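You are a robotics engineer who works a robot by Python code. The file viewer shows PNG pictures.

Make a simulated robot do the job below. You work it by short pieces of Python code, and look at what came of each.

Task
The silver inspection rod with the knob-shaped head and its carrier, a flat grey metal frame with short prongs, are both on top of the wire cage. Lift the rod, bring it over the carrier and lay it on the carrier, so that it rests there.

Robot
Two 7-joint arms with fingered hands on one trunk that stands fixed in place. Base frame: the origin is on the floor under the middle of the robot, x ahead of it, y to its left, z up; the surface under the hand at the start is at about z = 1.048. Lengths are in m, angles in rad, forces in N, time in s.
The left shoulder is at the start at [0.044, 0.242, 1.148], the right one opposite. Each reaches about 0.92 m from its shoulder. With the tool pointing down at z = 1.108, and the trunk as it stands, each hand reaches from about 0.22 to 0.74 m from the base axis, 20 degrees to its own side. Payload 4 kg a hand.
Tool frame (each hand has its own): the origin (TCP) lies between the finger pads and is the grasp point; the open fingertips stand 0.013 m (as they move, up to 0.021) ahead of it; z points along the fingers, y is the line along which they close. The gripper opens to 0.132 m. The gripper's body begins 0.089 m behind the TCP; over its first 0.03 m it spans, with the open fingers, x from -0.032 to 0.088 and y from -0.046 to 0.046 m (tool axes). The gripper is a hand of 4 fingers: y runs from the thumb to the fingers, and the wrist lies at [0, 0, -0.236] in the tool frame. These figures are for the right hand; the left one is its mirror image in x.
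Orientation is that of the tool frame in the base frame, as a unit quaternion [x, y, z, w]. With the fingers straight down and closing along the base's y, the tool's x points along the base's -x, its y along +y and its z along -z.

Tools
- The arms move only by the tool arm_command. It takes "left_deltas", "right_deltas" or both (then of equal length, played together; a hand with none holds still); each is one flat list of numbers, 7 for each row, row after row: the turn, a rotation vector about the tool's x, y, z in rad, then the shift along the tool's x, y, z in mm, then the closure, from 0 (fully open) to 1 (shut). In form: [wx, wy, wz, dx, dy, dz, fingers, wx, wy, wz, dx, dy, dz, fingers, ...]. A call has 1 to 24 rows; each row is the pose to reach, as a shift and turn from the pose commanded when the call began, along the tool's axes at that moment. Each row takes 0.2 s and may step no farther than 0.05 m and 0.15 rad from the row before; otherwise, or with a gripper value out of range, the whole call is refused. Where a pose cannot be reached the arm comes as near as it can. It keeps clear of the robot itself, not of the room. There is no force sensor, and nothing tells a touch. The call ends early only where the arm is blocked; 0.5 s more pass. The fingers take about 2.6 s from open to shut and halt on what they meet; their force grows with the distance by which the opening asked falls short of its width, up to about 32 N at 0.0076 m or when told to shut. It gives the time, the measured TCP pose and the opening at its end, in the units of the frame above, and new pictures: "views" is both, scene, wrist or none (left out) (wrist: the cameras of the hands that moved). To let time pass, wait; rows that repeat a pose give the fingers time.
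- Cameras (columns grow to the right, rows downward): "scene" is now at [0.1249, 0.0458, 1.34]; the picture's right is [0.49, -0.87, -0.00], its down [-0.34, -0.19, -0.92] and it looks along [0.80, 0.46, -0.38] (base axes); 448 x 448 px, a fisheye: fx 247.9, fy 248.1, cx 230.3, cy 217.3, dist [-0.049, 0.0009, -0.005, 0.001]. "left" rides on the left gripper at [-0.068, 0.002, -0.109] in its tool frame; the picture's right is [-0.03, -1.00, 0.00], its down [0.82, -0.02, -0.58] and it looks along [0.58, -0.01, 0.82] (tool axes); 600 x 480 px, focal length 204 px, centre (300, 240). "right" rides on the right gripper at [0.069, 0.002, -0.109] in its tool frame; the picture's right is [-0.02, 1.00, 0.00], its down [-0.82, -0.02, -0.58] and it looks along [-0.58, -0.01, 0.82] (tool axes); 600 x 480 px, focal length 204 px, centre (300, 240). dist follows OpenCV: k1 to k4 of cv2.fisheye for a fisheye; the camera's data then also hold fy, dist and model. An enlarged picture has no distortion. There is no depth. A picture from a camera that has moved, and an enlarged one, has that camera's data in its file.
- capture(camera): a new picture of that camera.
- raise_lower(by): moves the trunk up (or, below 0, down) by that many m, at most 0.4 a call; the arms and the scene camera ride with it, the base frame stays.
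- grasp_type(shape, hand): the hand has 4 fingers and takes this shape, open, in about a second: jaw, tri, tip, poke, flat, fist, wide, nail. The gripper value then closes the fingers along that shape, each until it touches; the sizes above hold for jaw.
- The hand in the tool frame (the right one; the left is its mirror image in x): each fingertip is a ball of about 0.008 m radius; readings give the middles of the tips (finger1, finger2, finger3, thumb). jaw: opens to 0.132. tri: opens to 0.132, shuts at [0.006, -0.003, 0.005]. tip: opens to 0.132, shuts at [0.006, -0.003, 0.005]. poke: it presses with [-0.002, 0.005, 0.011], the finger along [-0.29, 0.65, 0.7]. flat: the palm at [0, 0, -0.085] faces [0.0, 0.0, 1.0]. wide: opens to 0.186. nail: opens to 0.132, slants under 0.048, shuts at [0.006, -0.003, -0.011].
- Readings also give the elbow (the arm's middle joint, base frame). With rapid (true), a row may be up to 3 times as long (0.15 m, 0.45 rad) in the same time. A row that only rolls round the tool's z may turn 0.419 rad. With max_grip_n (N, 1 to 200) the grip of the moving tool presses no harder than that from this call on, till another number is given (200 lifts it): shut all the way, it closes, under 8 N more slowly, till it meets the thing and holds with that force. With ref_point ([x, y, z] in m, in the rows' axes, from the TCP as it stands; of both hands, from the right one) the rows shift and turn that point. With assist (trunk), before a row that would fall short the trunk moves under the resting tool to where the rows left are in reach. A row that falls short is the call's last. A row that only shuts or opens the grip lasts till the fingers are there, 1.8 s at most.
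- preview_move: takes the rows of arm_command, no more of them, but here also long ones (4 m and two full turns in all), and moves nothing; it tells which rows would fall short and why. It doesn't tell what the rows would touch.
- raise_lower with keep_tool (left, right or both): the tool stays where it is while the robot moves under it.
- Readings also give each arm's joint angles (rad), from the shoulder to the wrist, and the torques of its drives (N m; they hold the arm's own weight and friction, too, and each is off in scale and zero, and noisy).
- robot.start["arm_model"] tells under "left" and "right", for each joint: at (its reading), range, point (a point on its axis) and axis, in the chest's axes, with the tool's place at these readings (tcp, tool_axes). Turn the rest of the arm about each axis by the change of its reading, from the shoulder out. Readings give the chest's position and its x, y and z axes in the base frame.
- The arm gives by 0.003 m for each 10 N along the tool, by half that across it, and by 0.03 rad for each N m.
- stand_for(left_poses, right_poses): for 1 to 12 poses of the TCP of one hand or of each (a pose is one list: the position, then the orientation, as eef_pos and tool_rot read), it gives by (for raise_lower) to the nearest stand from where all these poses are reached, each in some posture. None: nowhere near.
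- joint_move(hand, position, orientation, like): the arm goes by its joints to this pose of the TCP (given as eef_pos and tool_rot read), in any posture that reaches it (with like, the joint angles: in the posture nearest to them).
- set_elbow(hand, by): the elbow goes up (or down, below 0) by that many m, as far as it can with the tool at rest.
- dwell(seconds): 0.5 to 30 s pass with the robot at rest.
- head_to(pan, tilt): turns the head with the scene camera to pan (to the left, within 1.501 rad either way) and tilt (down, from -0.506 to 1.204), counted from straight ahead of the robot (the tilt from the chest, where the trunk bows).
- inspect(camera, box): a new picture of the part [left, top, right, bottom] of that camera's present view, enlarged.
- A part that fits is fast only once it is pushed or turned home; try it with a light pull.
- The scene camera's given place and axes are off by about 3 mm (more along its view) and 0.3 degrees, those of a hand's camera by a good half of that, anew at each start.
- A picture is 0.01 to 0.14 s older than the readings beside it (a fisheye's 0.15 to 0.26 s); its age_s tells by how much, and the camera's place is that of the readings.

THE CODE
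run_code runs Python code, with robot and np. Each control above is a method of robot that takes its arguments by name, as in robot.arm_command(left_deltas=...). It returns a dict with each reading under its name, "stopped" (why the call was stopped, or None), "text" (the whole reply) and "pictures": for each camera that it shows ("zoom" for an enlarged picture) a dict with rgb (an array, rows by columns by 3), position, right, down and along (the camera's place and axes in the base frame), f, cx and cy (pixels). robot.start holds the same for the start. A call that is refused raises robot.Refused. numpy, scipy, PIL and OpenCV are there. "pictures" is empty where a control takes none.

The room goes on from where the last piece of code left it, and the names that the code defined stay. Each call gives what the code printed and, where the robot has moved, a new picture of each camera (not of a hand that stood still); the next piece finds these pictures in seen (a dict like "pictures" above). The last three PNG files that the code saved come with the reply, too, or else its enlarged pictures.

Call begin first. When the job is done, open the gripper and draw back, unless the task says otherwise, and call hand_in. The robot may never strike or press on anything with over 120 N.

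Request:
begin()

```text
The code runs in /workdir/runs/start0.
time_s: 0.0
left_eef_pos: [0.3743, 0.3942, 1.339]
left_tool_rot: [-0.002, 1.0, 0.001, 0.0]
left_opening: 0.132
left_shape: jaw
left_fingertips: [[-0.0178, 0.0737, 0.0052], [0.0184, 0.0733, 0.0052], [0.0178, -0.0739, 0.0047], [-0.0181, -0.0743, 0.005]]
left_joint angles: [0.0, 2.414, 0.583, 1.389, -0.726, 2.0, -1.251]
left_joint torques: [7.93, 9.37, 4.42, -4.2, -0.03, 0.03, 0.18]
left_elbow: [0.0944, 0.4639, 1.4187]
right_eef_pos: [0.4694, 0.0546, 1.2597]
right_tool_rot: [0.0, 1.0, 0.001, 0.0]
right_opening: 0.132
right_shape: jaw
right_fingertips: [[0.0182, 0.0746, 0.0056], [-0.0184, 0.0743, 0.005], [-0.0182, -0.0734, 0.0053], [0.0183, -0.0735, 0.0041]]
right_joint angles: [2.248, -0.021, -1.368, 1.011, 2.011, -2.011, -0.379]
right_joint torques: [16.63, 5.0, 4.3, -1.24, -0.05, -0.07, 0.06]
right_elbow: [0.3356, -0.2057, 1.3476]
trunk travel left (down, up): [-0.375, 0.38]
chest position: [0.0247, 0.0009, 1.1477]
chest axes: [[0.9958, 0.0002, -0.092], [-0.0002, 1.0, -0.0001], [0.092, 0.0001, 0.9958]]
head pan, tilt: [0.515, 0.394]
at 0 s; pictures: scene, right, left
```

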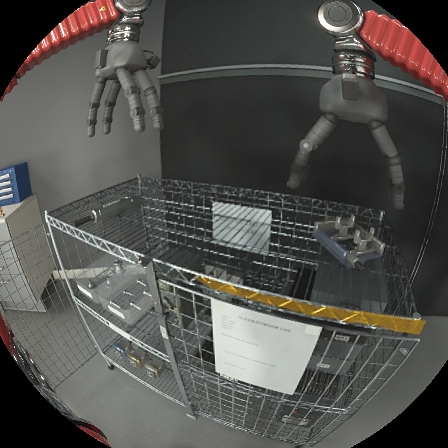

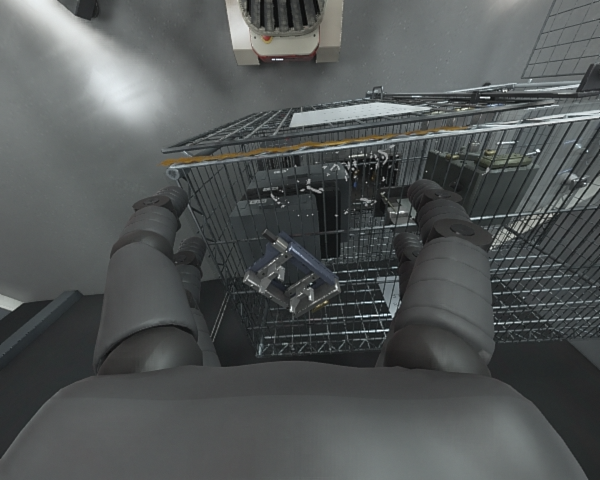

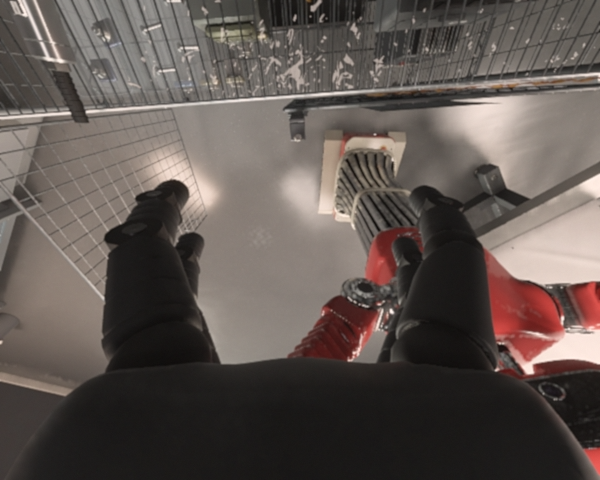

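```python
from PIL import Image
import cv2
print(robot.start.keys())
for k,v in robot.start['pictures'].items():
    print(k,{kk:vv for kk,vv in v.items() if kk!='rgb'})
print(robot.start['arm_model'])
def save(p,name):
    Image.fromarray(np.asarray(p['rgb']).astype(np.uint8)).save(name)
z1=robot.inspect(camera='scene',box=[50,170,170,260])
save(z1['pictures']['zoom'],'z1.png')
z2=robot.inspect(camera='scene',box=[300,190,400,290])
save(z2['pictures']['zoom'],'z2.png')
z3=robot.inspect(camera='right',box=[230,220,350,330])
save(z3['pictures']['zoom'],'z3.png')
print({kk:vv for kk,vv in z3['pictures']['zoom'].items() if kk!='rgb'}, z3['pictures']['zoom']['rgb'].shape)
```

```text
dict_keys(['stopped', 'text', 'time_s', 'left_eef_pos', 'left_tool_rot', 'left_opening', 'left_shape', 'left_fingertips', 'left_joint angles', 'left_joint torques', 'left_elbow', 'right_eef_pos', 'right_tool_rot', 'right_opening', 'right_shape', 'right_fingertips', 'right_joint angles', 'right_joint torques', 'right_elbow', 'trunk travel left (down, up)', 'chest position', 'chest axes', 'head pan, tilt', 'pictures', 'arm_model'])
scene {'position': array([0.1249, 0.0458, 1.34  ]), 'right': array([ 4.929e-01, -8.701e-01, -3.000e-04]), 'down': array([-0.335 , -0.1894, -0.923 ]), 'along': array([ 0.803 ,  0.455 , -0.3849]), 'f': 247.9, 'cx': 230.3, 'cy': 217.3, 'fy': 248.1, 'dist': array([-0.049 ,  0.0009, -0.005 ,  0.001 ]), 'model': 'fisheye', 'age_s': 0.208}
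right {'position': array([0.3983, 0.0545, 1.3709]), 'right': array([2.480e-02, 9.997e-01, 7.000e-04]), 'down': array([ 0.8158, -0.0207,  0.5778]), 'along': array([ 0.5777, -0.0137, -0.8162]), 'f': 204.4, 'cx': 300.0, 'cy': 240.0, 'age_s': 0.048}
left {'position': array([0.4434, 0.3961, 1.4483]), 'right': array([ 2.670e-02, -9.996e-01, -9.000e-04]), 'down': array([-0.8159, -0.0224,  0.5777]), 'along': array([-0.5775, -0.0148, -0.8162]), 'f': 204.4, 'cx': 300.0, 'cy': 240.0, 'age_s': 0.042}
{'left': {'at': [-0.00017, 2.41396, 0.58294, 1.38998, -0.72623, 2.00102, -1.25053], 'range': [[-1.15192, 2.96706], [-0.40143, 2.56563], [-2.56563, 2.56563], [0.03491, 2.51327], [-2.86234, 2.86234], [-2.00713, 2.00713], [-3.00197, 3.00197]], 'point': [[0.019, 0.1704, 0.0015], [0.019, 0.2423, 0.0015], [0.0189, 0.3129, 0.0807], [0.0446, 0.4648, 0.2768], [0.1257, 0.4575, 0.3492], [0.3079, 0.3943, 0.459], [0.3129, 0.3943, 0.4042]], 'axis': [[0.0, -1.0, -0.0001], [1.0, 0.0, 0.0006], [0.0005, -0.665, -0.7468], [0.5509, 0.6234, -0.5549], [-0.8209, 0.2848, -0.495], [0.3119, 0.9497, 0.0291], [-0.0924, -0.0002, 0.9957]], 'slides': [False, False, False, False, False, False, False], 'tcp': [0.3297, 0.3943, 0.2237], 'tool_axes': [[-0.9957, -0.0016, -0.0924], [-0.0016, 1.0, 0.0], [0.0924, 0.0002, -0.9957]]}, 'right': {'at': [2.24781, -0.02129, -1.36816, 1.01037, 2.01079, -2.01079, -0.37856], 'range': [[-1.15192, 2.96706], [-0.40143, 2.56563], [-2.56563, 2.56563], [0.03491, 2.51327], [-2.86234, 2.86234], [-2.00713, 2.00713], [-3.00197, 3.00197]], 'point': [[0.019, -0.1705, 0.0014], [0.019, -0.2425, 0.0014], [0.1016, -0.2402, 0.0679], [0.29, -0.2048, 0.2276], [0.3433, -0.1324, 0.2891], [0.4084, 0.0542, 0.3901], [0.4134, 0.0542, 0.3353]], 'axis': [[0.0, -1.0, -0.0001], [0.6271, 0.0, -0.7789], [0.7787, 0.0212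, 0.627], [-0.611, -0.2012, 0.7657], [0.2933, 0.8408, 0.455], [0.9255, -0.369, 0.0853], [0.0919, 0.0002, -0.9958]], 'slides': [False, False, False, False, False, False, False], 'tcp': [0.4301, 0.0542, 0.1547], 'tool_axes': [[-0.9958, -0.0007, -0.0919], [-0.0007, 1.0, 0.0001], [0.0919, 0.0002, -0.9958]]}}
{'position': array([0.3983, 0.0545, 1.3709]), 'right': array([2.480e-02, 9.997e-01, 7.000e-04]), 'down': array([ 0.8158, -0.0207,  0.5778]), 'along': array([ 0.5777, -0.0137, -0.8162]), 'f': 892.0, 'cx': 343.6, 'cy': 87.3, 'age_s': 0.048} (480, 600, 3)
at 0 s; pictures: z1.png, z2.png, z3.png
```

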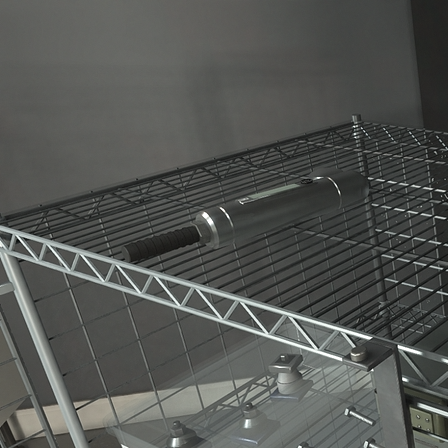

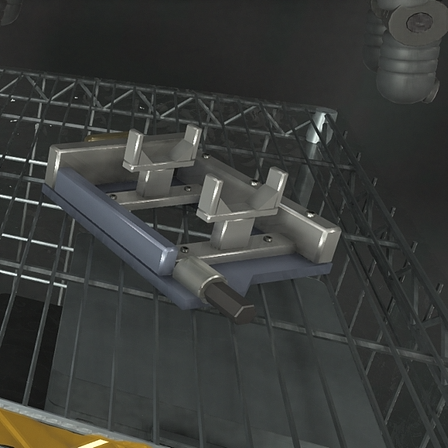

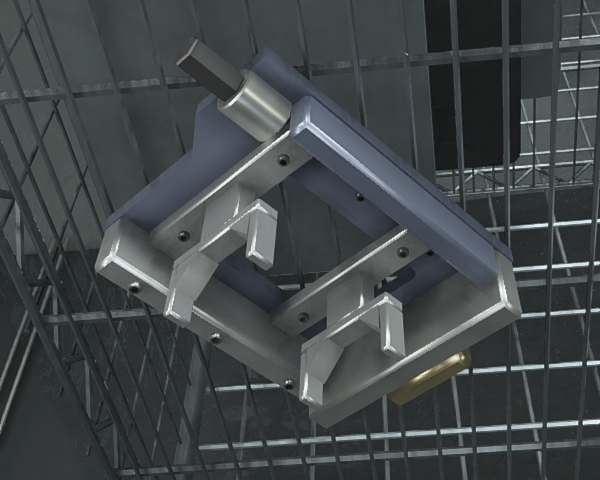

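```python
from scipy.spatial.transform import Rotation as Rot
def ray(p,u,v):
    if p.get('model')=='fisheye':
        K=np.array([[p['f'],0,p['cx']],[0,p['fy'],p['cy']],[0,0,1.]])
        xy=cv2.fisheye.undistortPoints(np.array([[[u,v]]],float),K,np.array(p['dist'],float))[0,0]
        x,y=xy
    else:
        x=(u-p['cx'])/p['f'];y=(v-p['cy'])/p.get('fy',p['f'])
    d=x*np.array(p['right'])+y*np.array(p['down'])+np.array(p['along'])
    return np.array(p['position'],float),d/np.linalg.norm(d)
def onz(p,u,v,z):
    o,d=ray(p,u,v);return o+d*(z-o[2])/d[2]
def tri(obs):
    A=np.zeros((3,3));b=np.zeros(3);rs=[]
    for p,u,v in obs:
        o,d=ray(p,u,v);M=np.eye(3)-np.outer(d,d);A+=M;b+=M@o;rs.append((o,M))
    X=np.linalg.solve(A,b)
    return X,[round(float(np.linalg.norm(M@(X-o))),4) for o,M in rs]
def proj(p,X):
    X=np.atleast_2d(X)-np.array(p['position'])
    x=X@np.array(p['right']);y=X@np.array(p['down']);z=X@np.array(p['along'])
    if p.get('model')=='fisheye':
        K=np.array([[p['f'],0,p['cx']],[0,p['fy'],p['cy']],[0,0,1.]])
        return cv2.fisheye.distortPoints(np.stack([x/z,y/z],1)[None],K,np.array(p['dist'],float))[0]
    return np.stack([p['cx']+p['f']*x/z,p['cy']+p.get('fy',p['f'])*y/z],1)
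np.set_printoptions(precision=4,suppress=True)
Z1=z1['pictures']['zoom'];Z2=z2['pictures']['zoom'];Z3=z3['pictures']['zoom']
z4=robot.inspect(camera='left',box=[0,0,160,130]);Z4=z4['pictures']['zoom'];save(Z4,'z4.png')
print('rod grip end',onz(Z1,125,252,1.065),'far',onz(Z1,365,183,1.07))
L0=robot.start['pictures']['left']
print(tri([(Z1,125,252),(L0,80,120)]))
print(tri([(Z2,245,312),(Z3,188,53)]))
print('prongs')
for a,b in [((213,178),(263,208)),((278,172),(177,310)),((136,133),(388,302)),((194,128),(311,398))]:
    print(tri([(Z2,*a),(Z3,*b)]))
```

```text
rod grip end [0.405  0.7795 1.065 ] far [0.6762 0.7313 1.07  ]
(array([0.3982, 0.7503, 1.0726]), [0.0049, 0.0049])
(array([ 0.5983, -0.0137,  1.0612]), [0.001, 0.001])
prongs
(array([0.6159, 0.0203, 1.1368]), [0.0004, 0.0004])
(array([ 0.6867, -0.0208,  1.121 ]), [0.001, 0.001])
(array([0.6632, 0.0669, 1.1395]), [0.0018, 0.0018])
(array([0.7501, 0.0321, 1.1195]), [0.0011, 0.0011])
at 0 s; pictures: z4.png
```

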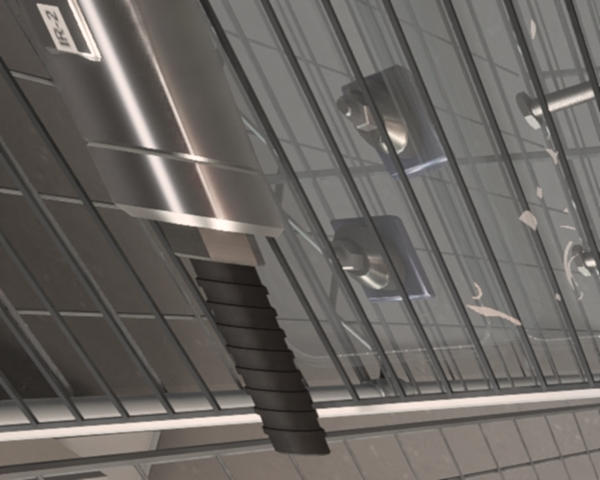

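```python
from scipy.spatial.transform import Slerp
S=dict(robot.start)
def upd(r):
    for k,v in r.items():
        if k not in('pictures','text'): S[k]=v
    if r.get('stopped'): print('STOPPED',r['stopped'])
    return r
def pose(h): return np.array(S[h+'_eef_pos']),Rot.from_quat(S[h+'_tool_rot'])
def rows_to(h,P,R,g,step=0.04,astep=0.12,n=None,start=None):
    p0,R0=start or pose(h)
    dp=R0.inv().apply(np.array(P)-p0);rv=(R0.inv()*R).as_rotvec()
    if n is None: n=int(max(1,np.ceil(np.linalg.norm(dp)/step),np.ceil(np.linalg.norm(rv)/astep)))
    return [list(rv*i/n)+list(dp*1000*i/n)+[g] for i in range(1,n+1)]
def flat(rows): return [float(x) for r in rows for x in r]
def move(h,P,R,g,step=0.04,astep=0.12,views='none',**kw):
    while True:
        rows=rows_to(h,P,R,g,step,astep)
        last=len(rows)<=24
        r=upd(robot.arm_command(**{h+'_deltas':flat(rows[:24])},views=views if last else 'none',**kw))
        if last or r.get('stopped'): break
    p,Rr=pose(h)
    print(h,'at',p,'err mm',(p-np.array(P))*1000,'ang',round(float((Rr.inv()*R).magnitude()),4),'open',S[h+'_opening'],'t',S['time_s'])
    return r
def prev(h,P,R,g=0):
    rows=rows_to(h,P,R,g)
    if len(rows)>24: rows=rows_to(h,P,R,g,n=24)
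    r=robot.preview_move(**{h+'_deltas':flat(rows)});print(r['text']);return r
Rdown=Rot.from_quat([0,1,0,0])
def Rz(d): return Rot.from_euler('z',d,degrees=True)
r=upd(robot.head_to(pan=1.0,tilt=0.35))
sc=r['pictures']['scene']
c=proj(sc,[0.54,0.745,1.07])[0];print(c)
z=robot.inspect(camera='scene',box=[int(c[0]-45),int(c[1]-45),int(c[0]+45),int(c[1]+45)]);Z5=z['pictures']['zoom'];save(Z5,'z5.png')
for yaw in [0,180]:
    R=Rz(yaw)*Rdown
    print(yaw,robot.stand_for(left_poses=[[0.54,0.745,1.07]+list(R.as_quat())])['text'])
prev('left',[0.5,0.62,1.3],Rdown)
```

```text
[234.4954 211.8902]
0 by: None
180 by: None
left hand would fall short: row 6, 7 (row 6: joint 2, 6 at its end (1 is at the shoulder); short by 0.01 m and 0.0 rad; the last pose is in reach with the trunk moved by 0.1 m; with assist the robot looks for a place from which the rows are in reach)
left fingertips at the last pose, as now bent (base frame): [[0.517, 0.693, 1.297], [0.481, 0.693, 1.297], [0.481, 0.545, 1.297], [0.517, 0.545, 1.297]]
at 1 s; pictures: scene, z5.png
```

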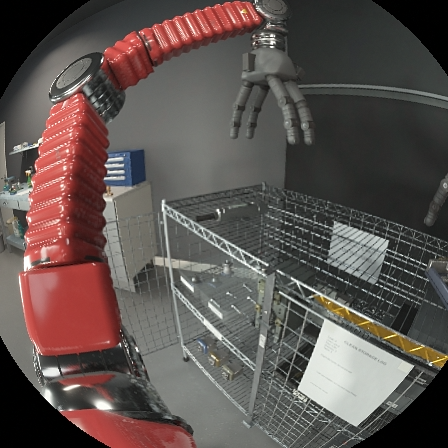

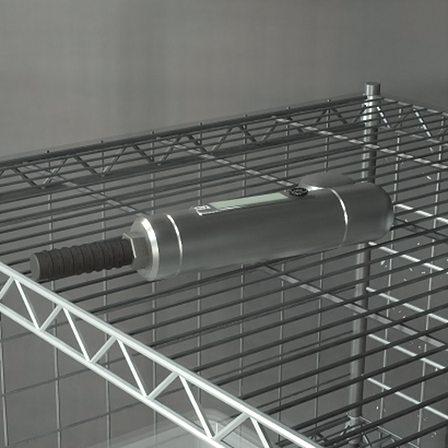

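```python
r=upd(robot.raise_lower(by=0.2));print(r['text'])
r=upd(robot.head_to(pan=1.0,tilt=0.6))
sc=r['pictures']['scene']
c=proj(sc,[0.54,0.745,1.07])[0];print(c)
z=robot.inspect(camera='scene',box=[int(c[0]-45),int(c[1]-45),int(c[0]+45),int(c[1]+45)]);Z6=z['pictures']['zoom'];save(Z6,'z6.png')
```

```text
time_s: 4.3
left_eef_pos: [0.3746, 0.3955, 1.5386]
left_tool_rot: [-0.002, 1.0, 0.001, -0.001]
left_opening: 0.132
left_shape: jaw
left_fingertips: [[-0.0178, 0.0737, 0.0052], [0.0184, 0.0733, 0.0052], [0.0178, -0.0739, 0.0047], [-0.0181, -0.0743, 0.005]]
left_joint angles: [-0.119, 2.468, 0.534, 1.33, -0.703, 1.963, -1.309]
left_joint torques: [8.93, 9.79, 4.8, -4.89, -0.02, 0.1, 0.01]
left_elbow: [0.086, 0.4514, 1.6295]
right_eef_pos: [0.4686, 0.0561, 1.4593]
right_tool_rot: [0.0, 1.0, 0.001, 0.0]
right_opening: 0.132
right_shape: jaw
right_fingertips: [[0.0182, 0.0746, 0.0056], [-0.0184, 0.0743, 0.005], [-0.0182, -0.0734, 0.0053], [0.0183, -0.0735, 0.0041]]
right_joint angles: [2.168, -0.054, -1.407, 0.909, 1.993, -2.009, -0.463]
right_joint torques: [16.94, 4.83, 4.79, -1.45, -0.03, -0.13, 0.2]
right_elbow: [0.3113, -0.1941, 1.5491]
trunk travel left (down, up): [-0.575, 0.18]
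chest position: [0.0023, 0.0005, 1.3476]
chest axes: [[0.9999, 0.0001, -0.0111], [-0.0001, 1.0, -0.0001], [0.0111, 0.0001, 0.9999]]
head pan, tilt: [1.0, 0.351]
[240.6952 193.2033]
at 5 s; pictures: scene, right, left, z6.png
```

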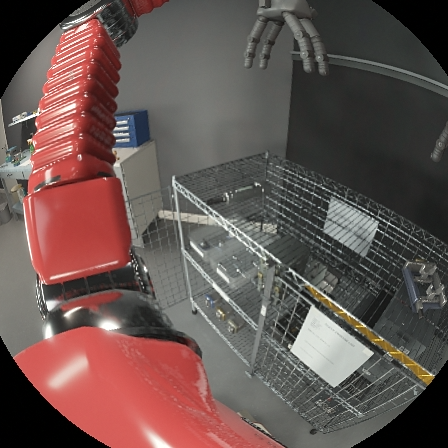

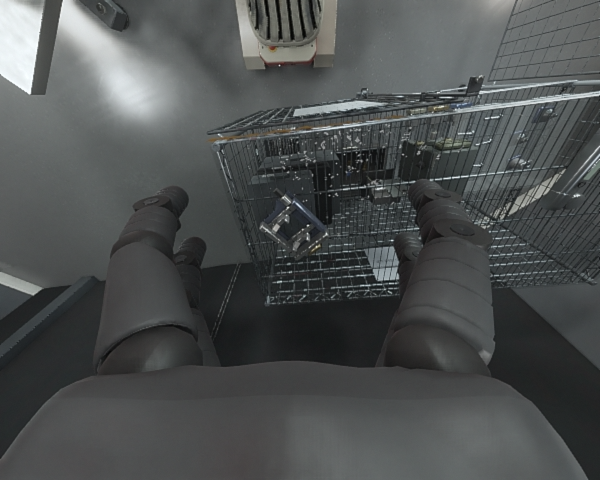

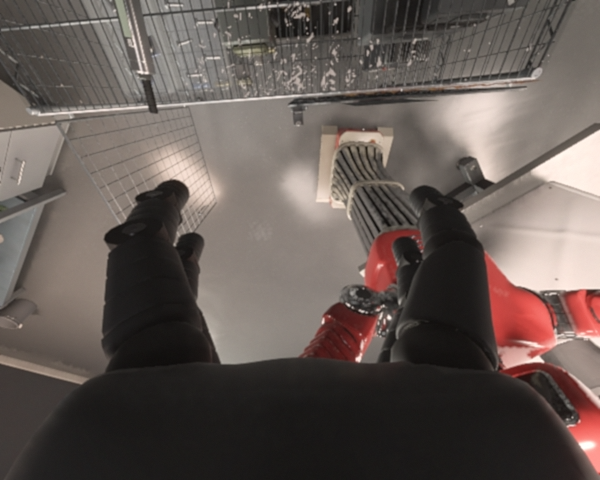

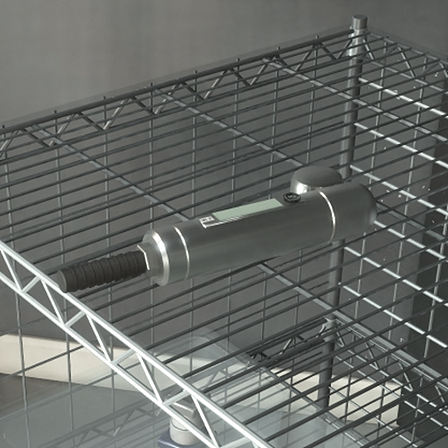

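```python
def Ry(d): return Rot.from_euler('y',d,degrees=True)
def Rx(d): return Rot.from_euler('x',d,degrees=True)
Rv=Ry(-35)*Rdown
print(Rv.as_matrix())
prev('left',[0.55,0.70,1.25],Rv)
for tilt in [0,10,20,30]:
  for roll in [0,10,20]:
    R=Rx(roll)*Ry(-tilt)*Rdown
    print(tilt,roll,robot.stand_for(left_poses=[[0.55,0.74,1.07]+list(R.as_quat())])['text'])
```

```text
[[-0.8192  0.      0.5736]
 [ 0.      1.      0.    ]
 [-0.5736  0.     -0.8192]]
every row is in reach
left fingertips at the last pose, as now bent (base frame): [[0.569, 0.772, 1.257], [0.539, 0.772, 1.236], [0.539, 0.624, 1.237], [0.568, 0.624, 1.257]]
0 0 by: None
0 10 by: None
0 20 by: None
10 0 by: None
10 10 by: None
10 20 by: -0.1
20 0 by: None
20 10 by: -0.1
20 20 by: -0.1
30 0 by: -0.1
30 10 by: -0.1
30 20 by: -0.1
at 5 s; pictures: scene
```

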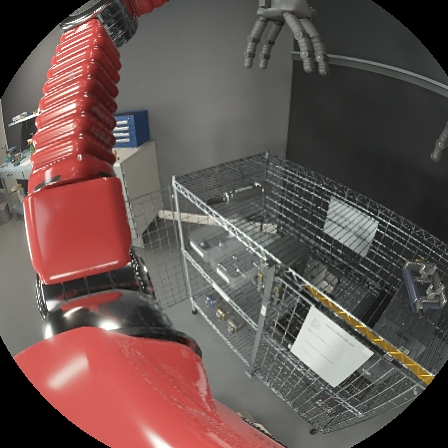

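```python
r=move('left',[0.55,0.70,1.25],Rv,0,views='both')
print(r['text'])
LA=r['pictures']['left']
```

```text
left at [0.5516 0.6998 1.2495] err mm [ 1.6 -0.2 -0.5] ang 0.0067 open 0.132 t 8.9
time_s: 8.9
left_eef_pos: [0.5516, 0.6998, 1.2495]
left_tool_rot: [0.0, 0.953, -0.003, 0.302]
left_opening: 0.132
left_shape: jaw
left_fingertips: [[-0.0178, 0.0737, 0.0052], [0.0184, 0.0733, 0.0052], [0.0178, -0.0739, 0.0047], [-0.0181, -0.0743, 0.005]]
left_joint angles: [-0.555, 1.894, 0.435, 1.107, -1.038, 0.979, -1.95]
left_joint torques: [11.2, 16.62, 7.16, -2.71, 0.24, -0.41, 0.09]
left_elbow: [0.1103, 0.5751, 1.4399]
right_eef_pos: [0.4689, 0.0552, 1.4604]
right_tool_rot: [0.0, 1.0, 0.001, 0.0]
right_opening: 0.132
right_shape: jaw
right_fingertips: [[0.0182, 0.0746, 0.0056], [-0.0184, 0.0743, 0.005], [-0.0182, -0.0734, 0.0053], [0.0183, -0.0735, 0.0041]]
right_joint angles: [2.168, -0.056, -1.405, 0.908, 1.993, -2.011, -0.464]
right_joint torques: [17.14, 5.17, 4.11, -1.01, -0.03, 0.06, 0.12]
right_elbow: [0.3118, -0.1929, 1.5483]
left joints allow a turn about the tool's z of: [1.047, -5.76]
trunk travel left (down, up): [-0.575, 0.18]
chest position: [0.0018, 0.0003, 1.3477]
chest axes: [[0.9999, 0.0, -0.0107], [0.0, 1.0, 0.0], [0.0107, 0.0, 0.9999]]
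head pan, tilt: [1.0, 0.6]
at 9 s; pictures: scene, left
```

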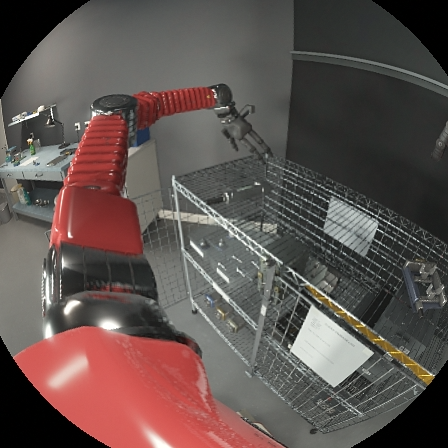

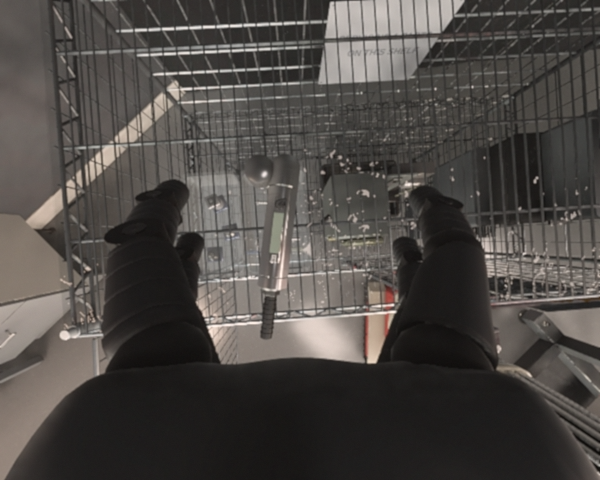

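```python
def zoom(cam,box,name):
    z=robot.inspect(camera=cam,box=[int(b) for b in box])['pictures']['zoom'];save(z,name);return z
A1=zoom('left',[160,145,410,345],'a1.png')
A2=zoom('left',[220,140,330,228],'a2.png')
A3=zoom('left',[215,258,325,346],'a3.png')
for a in (A1,A2,A3):print({k:v for k,v in a.items() if k!='rgb'})
```

```text
{'position': array([0.5458, 0.7013, 1.3782]), 'right': array([ 0.0203, -0.9996,  0.0202]), 'down': array([-0.9998, -0.0202,  0.0044]), 'along': array([-0.004 , -0.0204, -0.9998]), 'f': 490.6, 'cx': 336.0, 'cy': 228.0, 'age_s': 0.045}
{'position': array([0.5458, 0.7013, 1.3782]), 'right': array([ 0.0203, -0.9996,  0.0202]), 'down': array([-0.9998, -0.0202,  0.0044]), 'along': array([-0.004 , -0.0204, -0.9998]), 'f': 1114.9, 'cx': 436.4, 'cy': 545.5, 'age_s': 0.045}
{'position': array([0.5458, 0.7013, 1.3782]), 'right': array([ 0.0203, -0.9996,  0.0202]), 'down': array([-0.9998, -0.0202,  0.0044]), 'along': array([-0.004 , -0.0204, -0.9998]), 'f': 1114.9, 'cx': 463.6, 'cy': -98.2, 'age_s': 0.045}
at 9 s; pictures: a1.png, a2.png, a3.png
```

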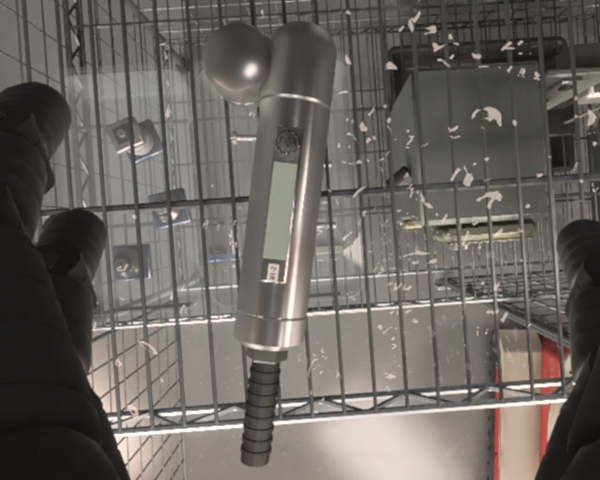

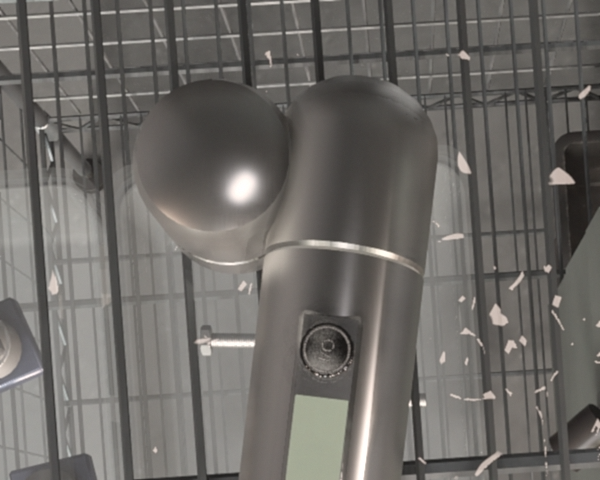

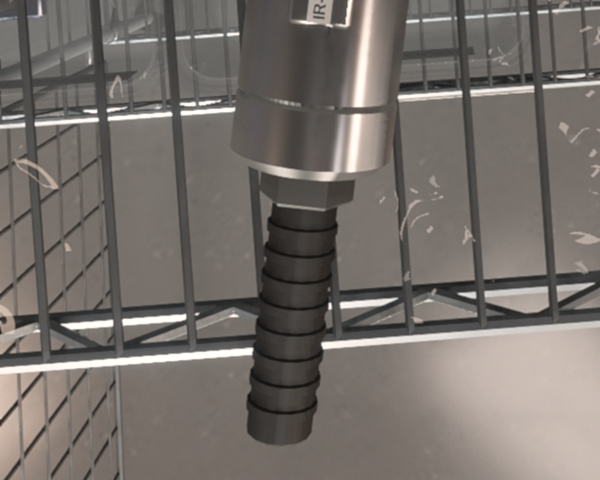

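```python
print('button',tri([(Z6,292,197),(A2,326,349),(Z5,299,190)]))
print('label',tri([(Z6,209,221),(A1,273,272),(Z5,204,209)]))
print('grip end',tri([(Z6,62,281),(A3,279,438),(Z5,36,266)]))
for zc in [1.07]:
    for n,(p,u,v) in dict(l_low=(A3,232,145),r_low=(A3,392,160),l_up=(A2,264,255),r_up=(A2,425,272),tip=(A2,366,77),knobL=(A2,135,155),knobR=(A2,290,155),knobT=(A2,213,79),gl=(A3,248,420),gr=(A3,314,425),hex=(A3,305,205)).items():
        print(n,onz(p,u,v,zc))
```

```text
button (array([0.5919, 0.7257, 1.0953]), [0.001, 0.0023, 0.0016])
label (array([0.5167, 0.7327, 1.0923]), [0.0003, 0.0019, 0.002])
grip end (array([0.3946, 0.7439, 1.0721]), [0.0006, 0.002, 0.0015])
l_low [0.4763 0.7575 1.07  ]
r_low [0.4728 0.7134 1.07  ]
l_up [0.6236 0.7441 1.07  ]
r_up [0.62   0.6997 1.07  ]
tip [0.6733 0.717  1.07  ]
knobL [0.6501 0.7799 1.07  ]
knobR [0.6513 0.7375 1.07  ]
knobT [0.6715 0.759  1.07  ]
gl [0.4004 0.7516 1.07  ]
gr [0.3992 0.7334 1.07  ]
hex [0.46   0.7371 1.07  ]
at 9 s; pictures: none, as the robot has not moved
```

```python
Rr=Rz(30)*Ry(-15)*Rdown
prev('right',[0.60,-0.12,1.26],Rr)
```

```text
every row is in reach
right fingertips at the last pose, as now bent (base frame): [[0.547, -0.065, 1.252], [0.577, -0.048, 1.262], [0.652, -0.176, 1.262], [0.621, -0.193, 1.253]]
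at 9 s; pictures: scene
```

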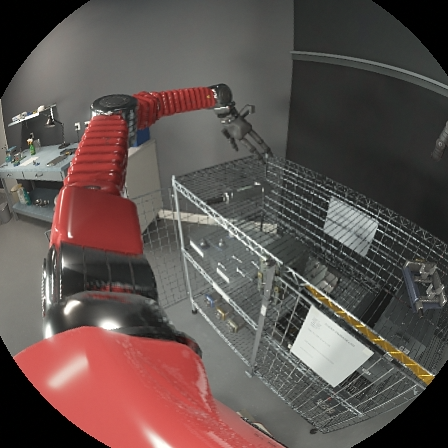

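```python
r=move('right',[0.60,-0.12,1.26],Rr,0,views='wrist')
RA=r['pictures']['right']
C=np.array([0.68,0.025,1.09])
def zoomat(cam,p,X,w,name):
    c=proj(p,X)[0];h=w*(0.8 if cam!='scene' else 1)
    W,H=(600,480) if cam!='scene' else (448,448)
    l=min(max(c[0]-w/2,0),W-w);t=min(max(c[1]-h/2,0),H-h)
    return zoom(cam,[l,t,l+w,t+h],name)
B1=zoomat('right',RA,C,150,'b1.png')
r=upd(robot.head_to(pan=0.0,tilt=0.65));sc=r['pictures']['scene']
B2=zoomat('scene',sc,C,90,'b2.png')
```

```text
right at [ 0.5978 -0.1169  1.2621] err mm [-2.2  3.1  2.1] ang 0.0063 open 0.132 t 11.6
at 13 s; pictures: scene, right, b1.png, b2.png
```

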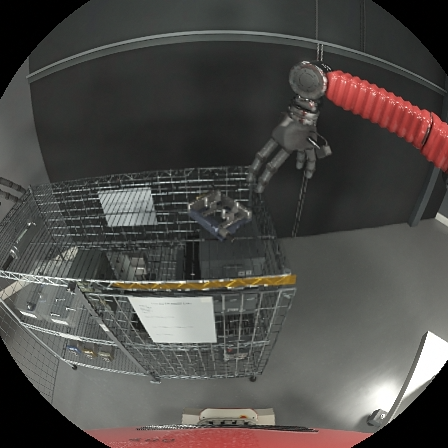

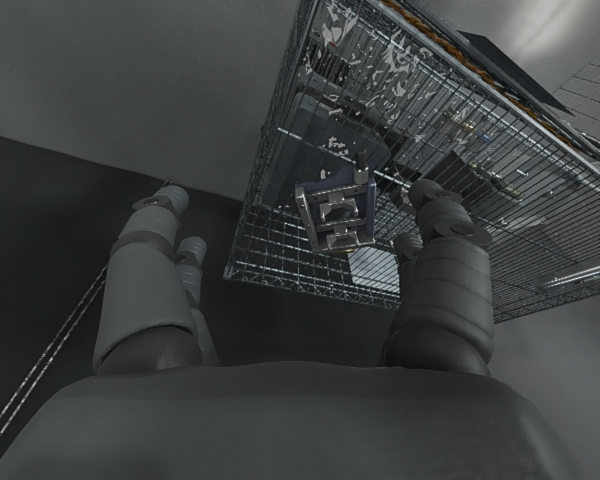

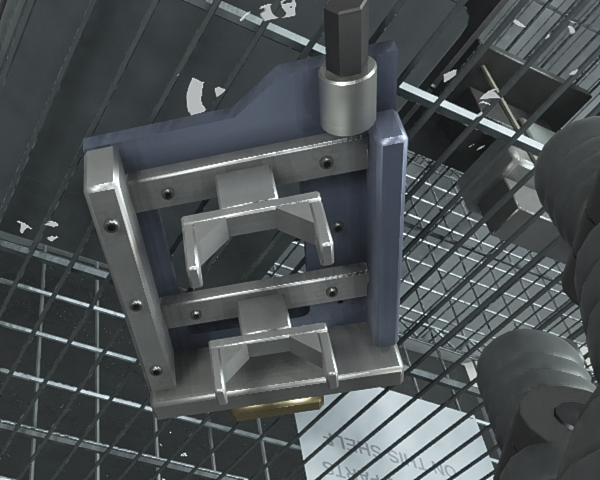

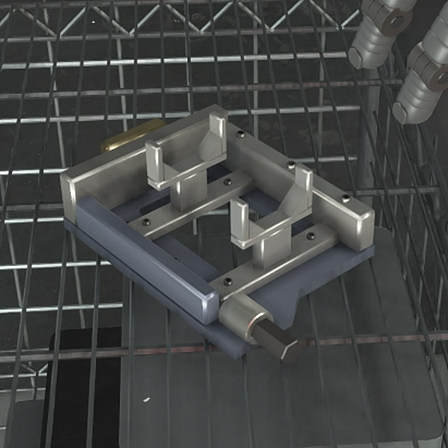

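```python
B1b=zoomat('right',RA,np.array([0.675,0.03,1.11]),90,'b1b.png')
pr={}
pr['nl']=tri([(B2,238,202),(B1,330,259),(Z2,213,178),(Z3,261,262)])
pr['nr']=tri([(B2,304,167),(B1,196,281),(Z2,278,171),(Z3,177,317)])
pr['fl']=tri([(B2,153,145),(B1,333,384),(Z2,136,132),(Z3,393,352)])
pr['fr']=tri([(B2,217,115),(B1,220,398),(Z2,194,127),(Z3,311,399)])
for k in pr:print(k,pr[k])
n=(pr['nl'][0]+pr['nr'][0])/2;f=(pr['fl'][0]+pr['fr'][0])/2
print(n,f,np.linalg.norm(f-n),np.degrees(np.arctan2(*(f-n)[[1,0]])),np.linalg.norm(pr['nl'][0]-pr['nr'][0]),np.linalg.norm(pr['fl'][0]-pr['fr'][0]))
print('screws rail',tri([(B2,347,198),(B1,111,227),(Z2,310,214),(Z3,135,288)]),tri([(B2,241,134),(B1,156,372),(Z2,206,155),(Z3,289,385)]))
print('screws bar',tri([(B2,229,282),(B1,326,162),(Z3,283,160)]),tri([(B2,311,235),(B1,167,193),(Z3,184,237)]))
```

```text
nl (array([0.6613, 0.0176, 1.1199]), [0.0022, 0.0012, 0.0017, 0.0025])
nr (array([ 0.6954, -0.0209,  1.1199]), [0.0028, 0.0011, 0.0017, 0.0029])
fl (array([0.7211, 0.071 , 1.1196]), [0.0026, 0.001, 0.001, 0.0031])
fr (array([0.7556, 0.033 , 1.119 ]), [0.0034, 0.0005, 0.0008, 0.0031])
[ 0.6784 -0.0016  1.1199] [0.7384 0.052  1.1193] 0.08047569730830434 41.78417029354504 0.051357682868430156 0.05141460182084604
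screws rail (array([ 0.7138, -0.0485,  1.0851]), [0.0022, 0.0005, 0.0016, 0.0022]) (array([0.7879, 0.0192, 1.0856]), [0.0024, 0.0001, 0.0011, 0.0023])
screws bar (array([0.6539, 0.0232, 1.0666]), [0.0027, 0.0008, 0.002]) (array([ 0.6997, -0.027 ,  1.067 ]), [0.0029, 0.0012, 0.0018])
at 13 s; pictures: b1b.png
```

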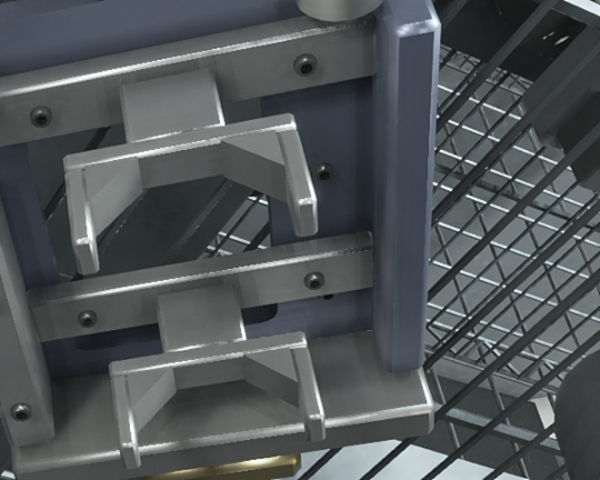

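```python
for th in [20,25,30,35,40]:
    Rp=Rz(-5.2)*Ry(-th)*Rdown;Rq=Rz(41.8)*Ry(-th)*Rdown
    a=[[0.571,0.727,1.072]+list(Rp.as_quat()),[0.571,0.727,1.17]+list(Rp.as_quat())]
    b=[[0.712,0.029,1.12]+list(Rq.as_quat()),[0.712,0.029,1.2]+list(Rq.as_quat())]
    print(th,robot.stand_for(left_poses=a)['text'],robot.stand_for(left_poses=b)['text'],robot.stand_for(left_poses=a+b)['text'])
# cradle floor
print('floor near',tri([(B1,236,229),(Z3,200,250)]))
```

```text
20 by: None by: None by: None
25 by: None by: None by: None
30 by: None by: None by: None
35 by: None by: None by: None
40 by: 0.0 by: None by: None
floor near (array([ 0.6761, -0.0127,  1.1015]), [0.0029, 0.0029])
at 13 s; pictures: scene
```

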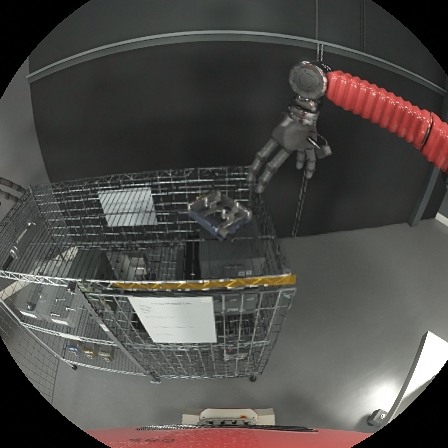

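```python
from scipy.optimize import least_squares
AM=robot.start['arm_model']
def fk(h,q):
    m=AM[h];p=np.array(m['tcp']);R=np.array(m['tool_axes']).T
    pts=[np.array(x) for x in m['point']]
    for i in range(6,-1,-1):
        a=np.array(m['axis'][i]);a=a/np.linalg.norm(a)
        Q=Rot.from_rotvec(a*(q[i]-m['at'][i])).as_matrix();c=np.array(m['point'][i])
        p=c+Q@(p-c);R=Q@R
        for j in range(i+1,7): pts[j]=c+Q@(pts[j]-c)
    return p,R,pts
def chest(z):
    t=(z-1.1477)/0.2
    x=0.0247+t*(0.002-0.0247);ang=0.092+t*(0.011-0.092)
    return np.array([x,0,z]),Rot.from_euler('y',ang).as_matrix()
def fkb(h,q,z):
    c,Rc=chest(z);p,R,pts=fk(h,q);return c+Rc@p,Rc@R,[c+Rc@x for x in pts]
print(fkb('left',S['left_joint angles'],1.3477)[:2],pose('left')[0],pose('left')[1].as_matrix())
rng=np.random.default_rng(0)
def ik(h,P,R,z,q0=None,tries=6):
    lo,hi=np.array(AM[h]['range']).T;Rm=R.as_matrix();best=None
    def res(q):
        p,Rr,_=fkb(h,q,z);return np.r_[p-P,0.2*Rot.from_matrix(Rr@Rm.T).as_rotvec()]
    for t in range(tries):
        q=np.clip(q0,lo+1e-3,hi-1e-3) if (q0 is not None and t==0) else lo+(hi-lo)*rng.uniform(.1,.9,7)
        s=least_squares(res,q,bounds=(lo,hi),max_nfev=60)
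        e=np.linalg.norm(s.fun)
        if best is None or e<best[0]:best=(e,s.x)
        if e<1e-4:break
    return best
for th in [25,30,35,40]:
    Rp=Rz(-5.2)*Ry(-th)*Rdown;Rq=Rz(41.8)*Ry(-th)*Rdown
    for P,R in [([0.571,0.727,1.072],Rp),([0.712,0.029,1.12],Rq)]:
        print(th,P,robot.stand_for(left_poses=[P+list(R.as_quat())])['text'],ik('left',np.array(P),R,1.25,S['left_joint angles'],3))
```

```text
(array([0.5498, 0.6991, 1.2516]), array([[-0.8166,  0.0028,  0.5771],
       [-0.0015,  1.    , -0.0069],
       [-0.5771, -0.0065, -0.8166]])) [0.5519 0.6998 1.2493] [[-0.8175  0.0018  0.5759]
 [-0.0018  1.     -0.0057]
 [-0.5759 -0.0057 -0.8175]]
25 [0.571, 0.727, 1.072] by: None (np.float64(8.478333478542367e-08), array([-0.9599,  2.153 ,  0.2641,  0.6761, -0.4052,  1.0402, -2.3931]))
25 [0.712, 0.029, 1.12] by: None (np.float64(1.0399280575049016e-07), array([ 1.4799, -0.3987, -0.175 ,  0.5341,  2.8564,  1.784 , -0.5   ]))
30 [0.571, 0.727, 1.072] by: None (np.float64(8.669056099062291e-08), array([-0.8836,  2.0641,  0.3243,  0.7955, -0.5058,  0.943 , -2.3732]))
30 [0.712, 0.029, 1.12] by: None (np.float64(0.0017114697218414826), array([ 1.4906, -0.2311, -0.79  ,  0.6828, -2.8587,  1.8168, -0.2915]))
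35 [0.571, 0.727, 1.072] by: -0.1 (np.float64(5.3574585912358886e-08), array([-0.7917,  2.0299,  0.2238,  0.8878, -0.4208,  0.8335, -2.4339]))
35 [0.712, 0.029, 1.12] by: None (np.float64(2.2821822225070197e-08), array([ 1.6927, -0.1289, -1.4769,  0.7369, -2.1998,  1.676 , -0.041 ]))
40 [0.571, 0.727, 1.072] by: -0.1 (np.float64(2.1263943575271002e-08), array([-0.8334,  1.8733,  0.5175,  0.9617, -0.7115,  0.8073, -2.3423]))
40 [0.712, 0.029, 1.12] by: None (np.float64(8.77621284423582e-08), array([ 1.6932, -0.1198, -1.5323,  0.8039, -2.2397,  1.68  ,  0.0192]))
at 13 s; pictures: scene
```

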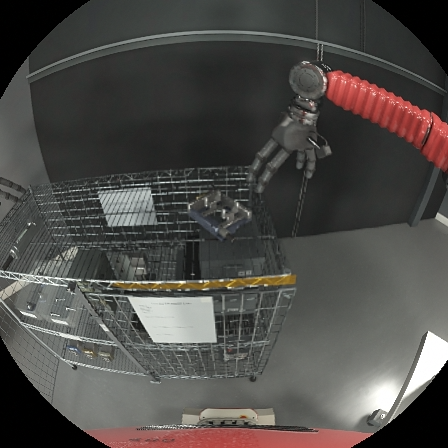

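```python
Rr2=Rz(20)*Ry(-25)*Rdown
prev('right',[0.52,-0.42,1.28],Rr2)
r=move('right',[0.52,-0.42,1.28],Rr2,0)
for th in [25,30,35,40,45,50]:
    Rp=Rz(-5.2)*Ry(-th)*Rdown;Rq=Rz(41.8)*Ry(-th)*Rdown
    print(th,[robot.stand_for(left_poses=[P+list(R.as_quat())])['text'] for P,R in [([0.571,0.727,1.072],Rp),([0.712,0.029,1.12],Rq)]], robot.stand_for(right_poses=[[0.712,0.029,1.12]+list(Rq.as_quat())])['text'])
th=35;Rp=Rz(-5.2)*Ry(-th)*Rdown;Rq=Rz(41.8)*Ry(-th)*Rdown
prev('left',[0.571,0.727,1.072],Rp)
prev('left',[0.712,0.029,1.16],Rq)
```

```text
every row is in reach
right fingertips at the last pose, as now bent (base frame): [[0.482, -0.359, 1.268], [0.512, -0.348, 1.283], [0.563, -0.487, 1.284], [0.532, -0.498, 1.268]]
right at [ 0.5176 -0.4261  1.2816] err mm [-2.4 -6.1  1.6] ang 0.007 open 0.132 t 15.3
25 ['by: None', 'by: None'] by: 0.0
30 ['by: None', 'by: None'] by: 0.0
35 ['by: -0.1', 'by: None'] by: 0.0
40 ['by: -0.1', 'by: None'] by: -0.1
45 ['by: -0.1', 'by: -0.1'] by: -0.1
50 ['by: -0.1', 'by: -0.1'] by: -0.1
every row is in reach
left fingertips at the last pose, as now bent (base frame): [[0.595, 0.799, 1.079], [0.566, 0.802, 1.058], [0.552, 0.654, 1.058], [0.582, 0.652, 1.078]]
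left hand would fall short: row 13, 14, 15, 16, 17, 18 (row 13: joint 1, 2 at its end (1 is at the shoulder); short by 0.035 m and 0.035 rad; another posture of the arm reaches the last pose; with assist the robot looks for a place from which the rows are in reach)
left fingertips at the last pose, as now bent (base frame): [[0.675, 0.095, 1.164], [0.653, 0.076, 1.144], [0.752, -0.035, 1.143], [0.774, -0.015, 1.164]]
at 15 s; pictures: scene, right
```

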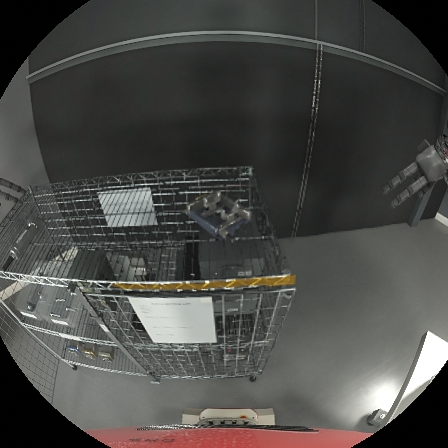

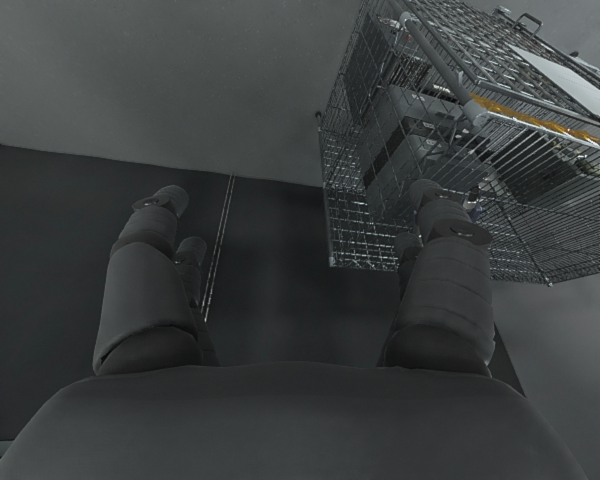

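```python
def ikq(h,P,R,z,q0,w=1e-3):
    lo,hi=np.array(AM[h]['range']).T;Rm=R.as_matrix();q0=np.array(q0,float)
    def res(q):
        p,Rr,_=fkb(h,q,z);return np.r_[p-P,0.2*Rot.from_matrix(Rr@Rm.T).as_rotvec(),w*(q-q0)]
    s=least_squares(res,np.clip(q0,lo+1e-3,hi-1e-3),bounds=(lo,hi),max_nfev=80)
    return np.linalg.norm(s.fun[:6]),s.x
th=35;Rp=Rz(-5.2)*Ry(-th)*Rdown;Rq=Rz(41.8)*Ry(-th)*Rdown
for z in [1.25,1.30,1.35]:
  print('z',z)
  for q3 in [-0.8,-1.3,-1.8,-2.3]:
    e,q=ikq('left',np.array([0.571,0.727,1.072]),Rp,z,[1.7,1.1,q3,0.9,-1.5,1.0,-1.5],w=3e-3)
    print(' pick',round(e,4),q,fkb('left',q,z)[2][3])
  for q3 in [-1.3,-1.8,-2.3]:
    e,q=ikq('left',np.array([0.712,0.029,1.12]),Rq,z,[1.7,-0.1,q3,0.8,-2.0,1.6,0],w=3e-3)
    print(' place',round(e,4),q,fkb('left',q,z)[2][3])
```

```text
z 1.25
 pick 0.0001 [ 1.3119  1.2883 -1.0263  0.8887 -1.4763  1.1817 -2.1414] [0.1551 0.5745 1.228 ]
 pick 0.0001 [ 1.5115  1.3102 -1.346   0.8889 -1.3469  1.1201 -2.152 ] [0.1525 0.5761 1.2442]
 pick 0.0001 [ 1.7118  1.3139 -1.6529  0.8892 -1.2278  1.0668 -2.1693] [0.1515 0.5764 1.2588]
 pick 0.0001 [ 1.9007  1.3026 -1.946   0.8894 -1.1067  1.0168 -2.1938] [0.152  0.5756 1.2732]
 place 0.0 [ 1.7046 -0.1278 -1.5072  0.7371 -2.1676  1.6657 -0.0336] [0.3775 0.1666 1.2814]
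 place 0.0 [ 1.7843 -0.1309 -1.7118  0.7371 -1.9529  1.5902  0.0067] [0.3748 0.1658 1.3026]
 place 0.0 [ 1.8631 -0.1505 -1.9193  0.737  -1.7375  1.5066  0.0302] [0.3698 0.1605 1.3231]
z 1.3
 pick 0.0001 [ 1.187   1.2607 -1.0275  0.8505 -1.4218  1.0828 -2.1886] [0.1548 0.5709 1.262 ]
 pick 0.0001 [ 1.3774  1.2835 -1.3494  0.8508 -1.2761  1.0191 -2.2048] [0.1539 0.5728 1.2789]
 pick 0.0001 [ 1.5644  1.2874 -1.6508  0.8511 -1.1431  0.9657 -2.2286] [0.1548 0.5731 1.2937]
 pick 0.0001 [ 1.7352  1.2767 -1.9297  0.8514 -1.0115  0.9183 -2.2598] [0.157  0.5723 1.3076]
 place 0.0 [ 1.611  -0.1367 -1.5409  0.7138 -2.1966  1.5977 -0.0076] [0.3725 0.1635 1.3054]
 place 0.0 [ 1.6891 -0.1424 -1.7482  0.7138 -1.9811  1.5248  0.0339] [0.3712 0.162  1.326 ]
 place 0.0 [ 1.7653 -0.1643 -1.9571  0.7137 -1.7651  1.4439  0.0592] [0.3678 0.1562 1.3458]
z 1.35
 pick 0.0001 [ 1.0699  1.2034 -0.9981  0.7718 -1.3859  1.0072 -2.2584] [0.1609 0.5629 1.292 ]
 pick 0.0001 [ 1.2353  1.2289 -1.3151  0.7722 -1.2141  0.9417 -2.28  ] [0.1615 0.5653 1.309 ]
 pick 0.0001 [ 1.3971  1.235  -1.6071  0.7727 -1.0579  0.8885 -2.3106] [0.1638 0.5659 1.3236]
 pick 0.0002 [ 1.5423  1.227  -1.8701  0.7732 -0.9087  0.8442 -2.3487] [0.1673 0.5652 1.3366]
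 place 0.0 [ 1.5172 -0.1661 -1.5726  0.6423 -2.2265  1.5158 -0.0004] [0.3636 0.1533 1.3295]
 place 0.0 [ 1.5889 -0.1738 -1.7845  0.6423 -2.008   1.4501  0.0397] [0.3638 0.1514 1.3477]
 place 0.0 [ 1.6578 -0.1963 -1.9965  0.6423 -1.7891  1.3771  0.0648] [0.362  0.1457 1.365 ]
at 15 s; pictures: none, as the robot has not moved
```

```python
P=np.array([0.53,0.68,1.30])
e,q=ikq('left',P,Rv,1.3477,[1.6,1.25,-1.7,0.9,-1.2,1.0,-2.2],w=3e-3);print(e,q)
r=move('left',P,Rv,0)
r=upd(robot.joint_move(hand='left',position=list(P),orientation=list(Rv.as_quat()),like=list(q)))
print(r['text'])
r=upd(robot.raise_lower(by=-0.06,keep_tool='both'))
print(r['text'])
prev('left',[0.571,0.727,1.072],Rp)
prev('left',[0.712,0.029,1.20],Rq)
r=upd(robot.head_to(pan=0.55,tilt=0.55))
```

```text
6.667518481232118e-05 [ 1.9282  1.4126 -1.5434  1.2175 -1.5281  1.338  -1.7716]
left at [0.53   0.6793 1.2995] err mm [ 0.  -0.7 -0.5] ang 0.0053 open 0.132 t 16.2
time_s: 22.4
left_eef_pos: [0.5303, 0.6795, 1.3002]
left_tool_rot: [-0.002, 0.953, 0.002, 0.301]
left_opening: 0.132
left_shape: jaw
left_fingertips: [[-0.0178, 0.0737, 0.0052], [0.0184, 0.0733, 0.0052], [0.0178, -0.0739, 0.0047], [-0.0181, -0.0743, 0.005]]
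left_joint angles: [1.773, 1.419, -1.36, 1.232, -1.566, 1.356, -1.763]
left_joint torques: [8.84, -3.51, 8.19, 1.24, 0.01, -0.34, 0.16]
left_elbow: [0.1033, 0.5879, 1.3731]
right_eef_pos: [0.5196, -0.4252, 1.2817]
right_tool_rot: [-0.171, 0.961, 0.037, 0.216]
right_opening: 0.132
right_shape: jaw
right_fingertips: [[0.0182, 0.0746, 0.0056], [-0.0184, 0.0743, 0.005], [-0.0182, -0.0734, 0.0053], [0.0183, -0.0735, 0.0041]]
right_joint angles: [1.946, 1.316, -1.593, 1.773, 1.672, -1.436, -1.445]
right_joint torques: [11.4, -3.25, 7.31, 0.02, -0.12, 0.24, 0.14]
right_elbow: [0.1333, -0.5755, 1.3941]
trunk travel left (down, up): [-0.58, 0.175]
chest position: [0.0024, -0.0013, 1.3508]
chest axes: [[0.9999, 0.0, -0.0106], [0.0, 1.0, -0.0001], [0.0106, 0.0001, 0.9999]]
head pan, tilt: [0.0, 0.649]
time_s: 24.1
left_eef_pos: [0.5298, 0.679, 1.3003]
left_tool_rot: [-0.002, 0.953, 0.001, 0.301]
left_opening: 0.132
left_shape: jaw
left_fingertips: [[-0.0178, 0.0737, 0.0052], [0.0184, 0.0733, 0.0052], [0.0178, -0.0739, 0.0047], [-0.0181, -0.0743, 0.005]]
left_joint angles: [1.923, 1.346, -1.339, 1.14, -1.611, 1.504, -1.782]
left_joint torques: [10.55, -5.28, 5.87, 1.81, 0.15, -0.66, 0.11]
left_elbow: [0.1282, 0.5797, 1.3343]
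right_eef_pos: [0.5196, -0.4252, 1.2818]
right_tool_rot: [-0.171, 0.96, 0.036, 0.217]
right_opening: 0.132
right_shape: jaw
right_fingertips: [[0.0182, 0.0746, 0.0056], [-0.0184, 0.0743, 0.005], [-0.0182, -0.0734, 0.0053], [0.0183, -0.0735, 0.0041]]
right_joint angles: [2.065, 1.258, -1.566, 1.693, 1.723, -1.562, -1.454]
right_joint torques: [10.56, -4.02, 6.74, 0.18, -0.23, 0.52, 0.28]
right_elbow: [0.1527, -0.5698, 1.3557]
trunk travel left (down, up): [-0.52, 0.235]
chest position: [0.0074, -0.0006, 1.2912]
chest axes: [[0.9997, 0.0, -0.0226], [0.0, 1.0, 0.0], [0.0226, 0.0, 0.9997]]
head pan, tilt: [0.0, 0.649]
every row is in reach
left fingertips at the last pose, as now bent (base frame): [[0.596, 0.8, 1.078], [0.566, 0.802, 1.057], [0.552, 0.655, 1.057], [0.582, 0.652, 1.078]]
every row is in reach
left fingertips at the last pose, as now bent (base frame): [[0.673, 0.096, 1.206], [0.651, 0.077, 1.186], [0.749, -0.034, 1.186], [0.771, -0.015, 1.206]]
at 25 s; pictures: scene, left
```

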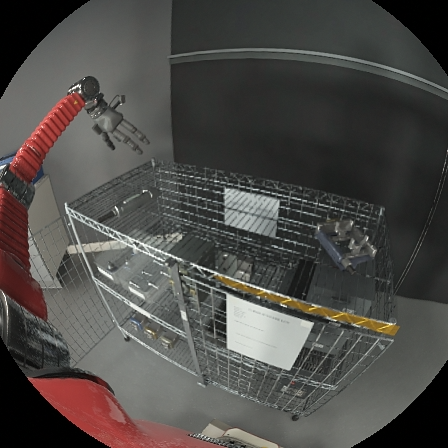

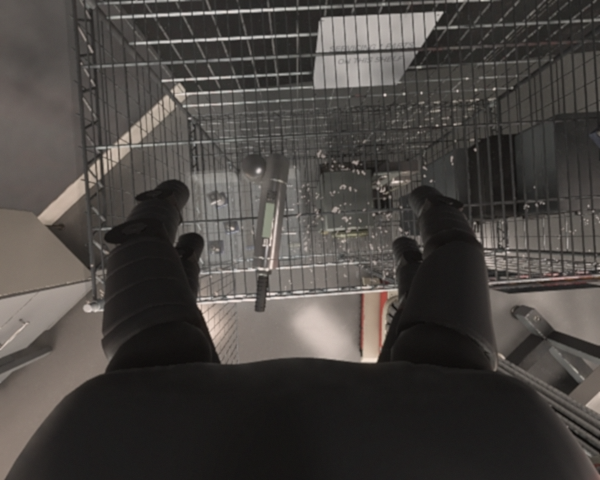

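```python
r=move('left',[0.58,0.35,1.26],Rz(20)*Ry(-35)*Rdown,0)
r=move('left',[0.70,0.02,1.21],Rq,0,views='both')
LB=r['pictures']['left'];print(S['left_joint angles'],S['chest position'])
C1=zoomat('left',LB,np.array([0.708,0.025,1.11]),150,'c1.png')
for t in [25,30,35]:
    prev('left',[0.712,0.029,1.115],Rz(41.8)*Ry(-t)*Rdown)
```

```text
left at [0.5789 0.3496 1.2605] err mm [-1.1 -0.4  0.5] ang 0.0055 open 0.132 t 28.4
left at [0.7016 0.02   1.2088] err mm [ 1.6  0.  -1.2] ang 0.0068 open 0.132 t 30.8
[1.766, -0.178, -1.534, 0.654, -2.08, 1.689, -0.077] [0.0071, -0.0, 1.2961]
every row is in reach
left fingertips at the last pose, as now bent (base frame): [[0.675, 0.098, 1.12], [0.651, 0.076, 1.104], [0.749, -0.034, 1.104], [0.773, -0.013, 1.12]]
every row is in reach
left fingertips at the last pose, as now bent (base frame): [[0.675, 0.098, 1.121], [0.651, 0.077, 1.103], [0.75, -0.034, 1.103], [0.773, -0.013, 1.121]]
every row is in reach
left fingertips at the last pose, as now bent (base frame): [[0.674, 0.097, 1.123], [0.652, 0.078, 1.102], [0.751, -0.033, 1.102], [0.773, -0.013, 1.123]]
at 31 s; pictures: scene, left, c1.png
```

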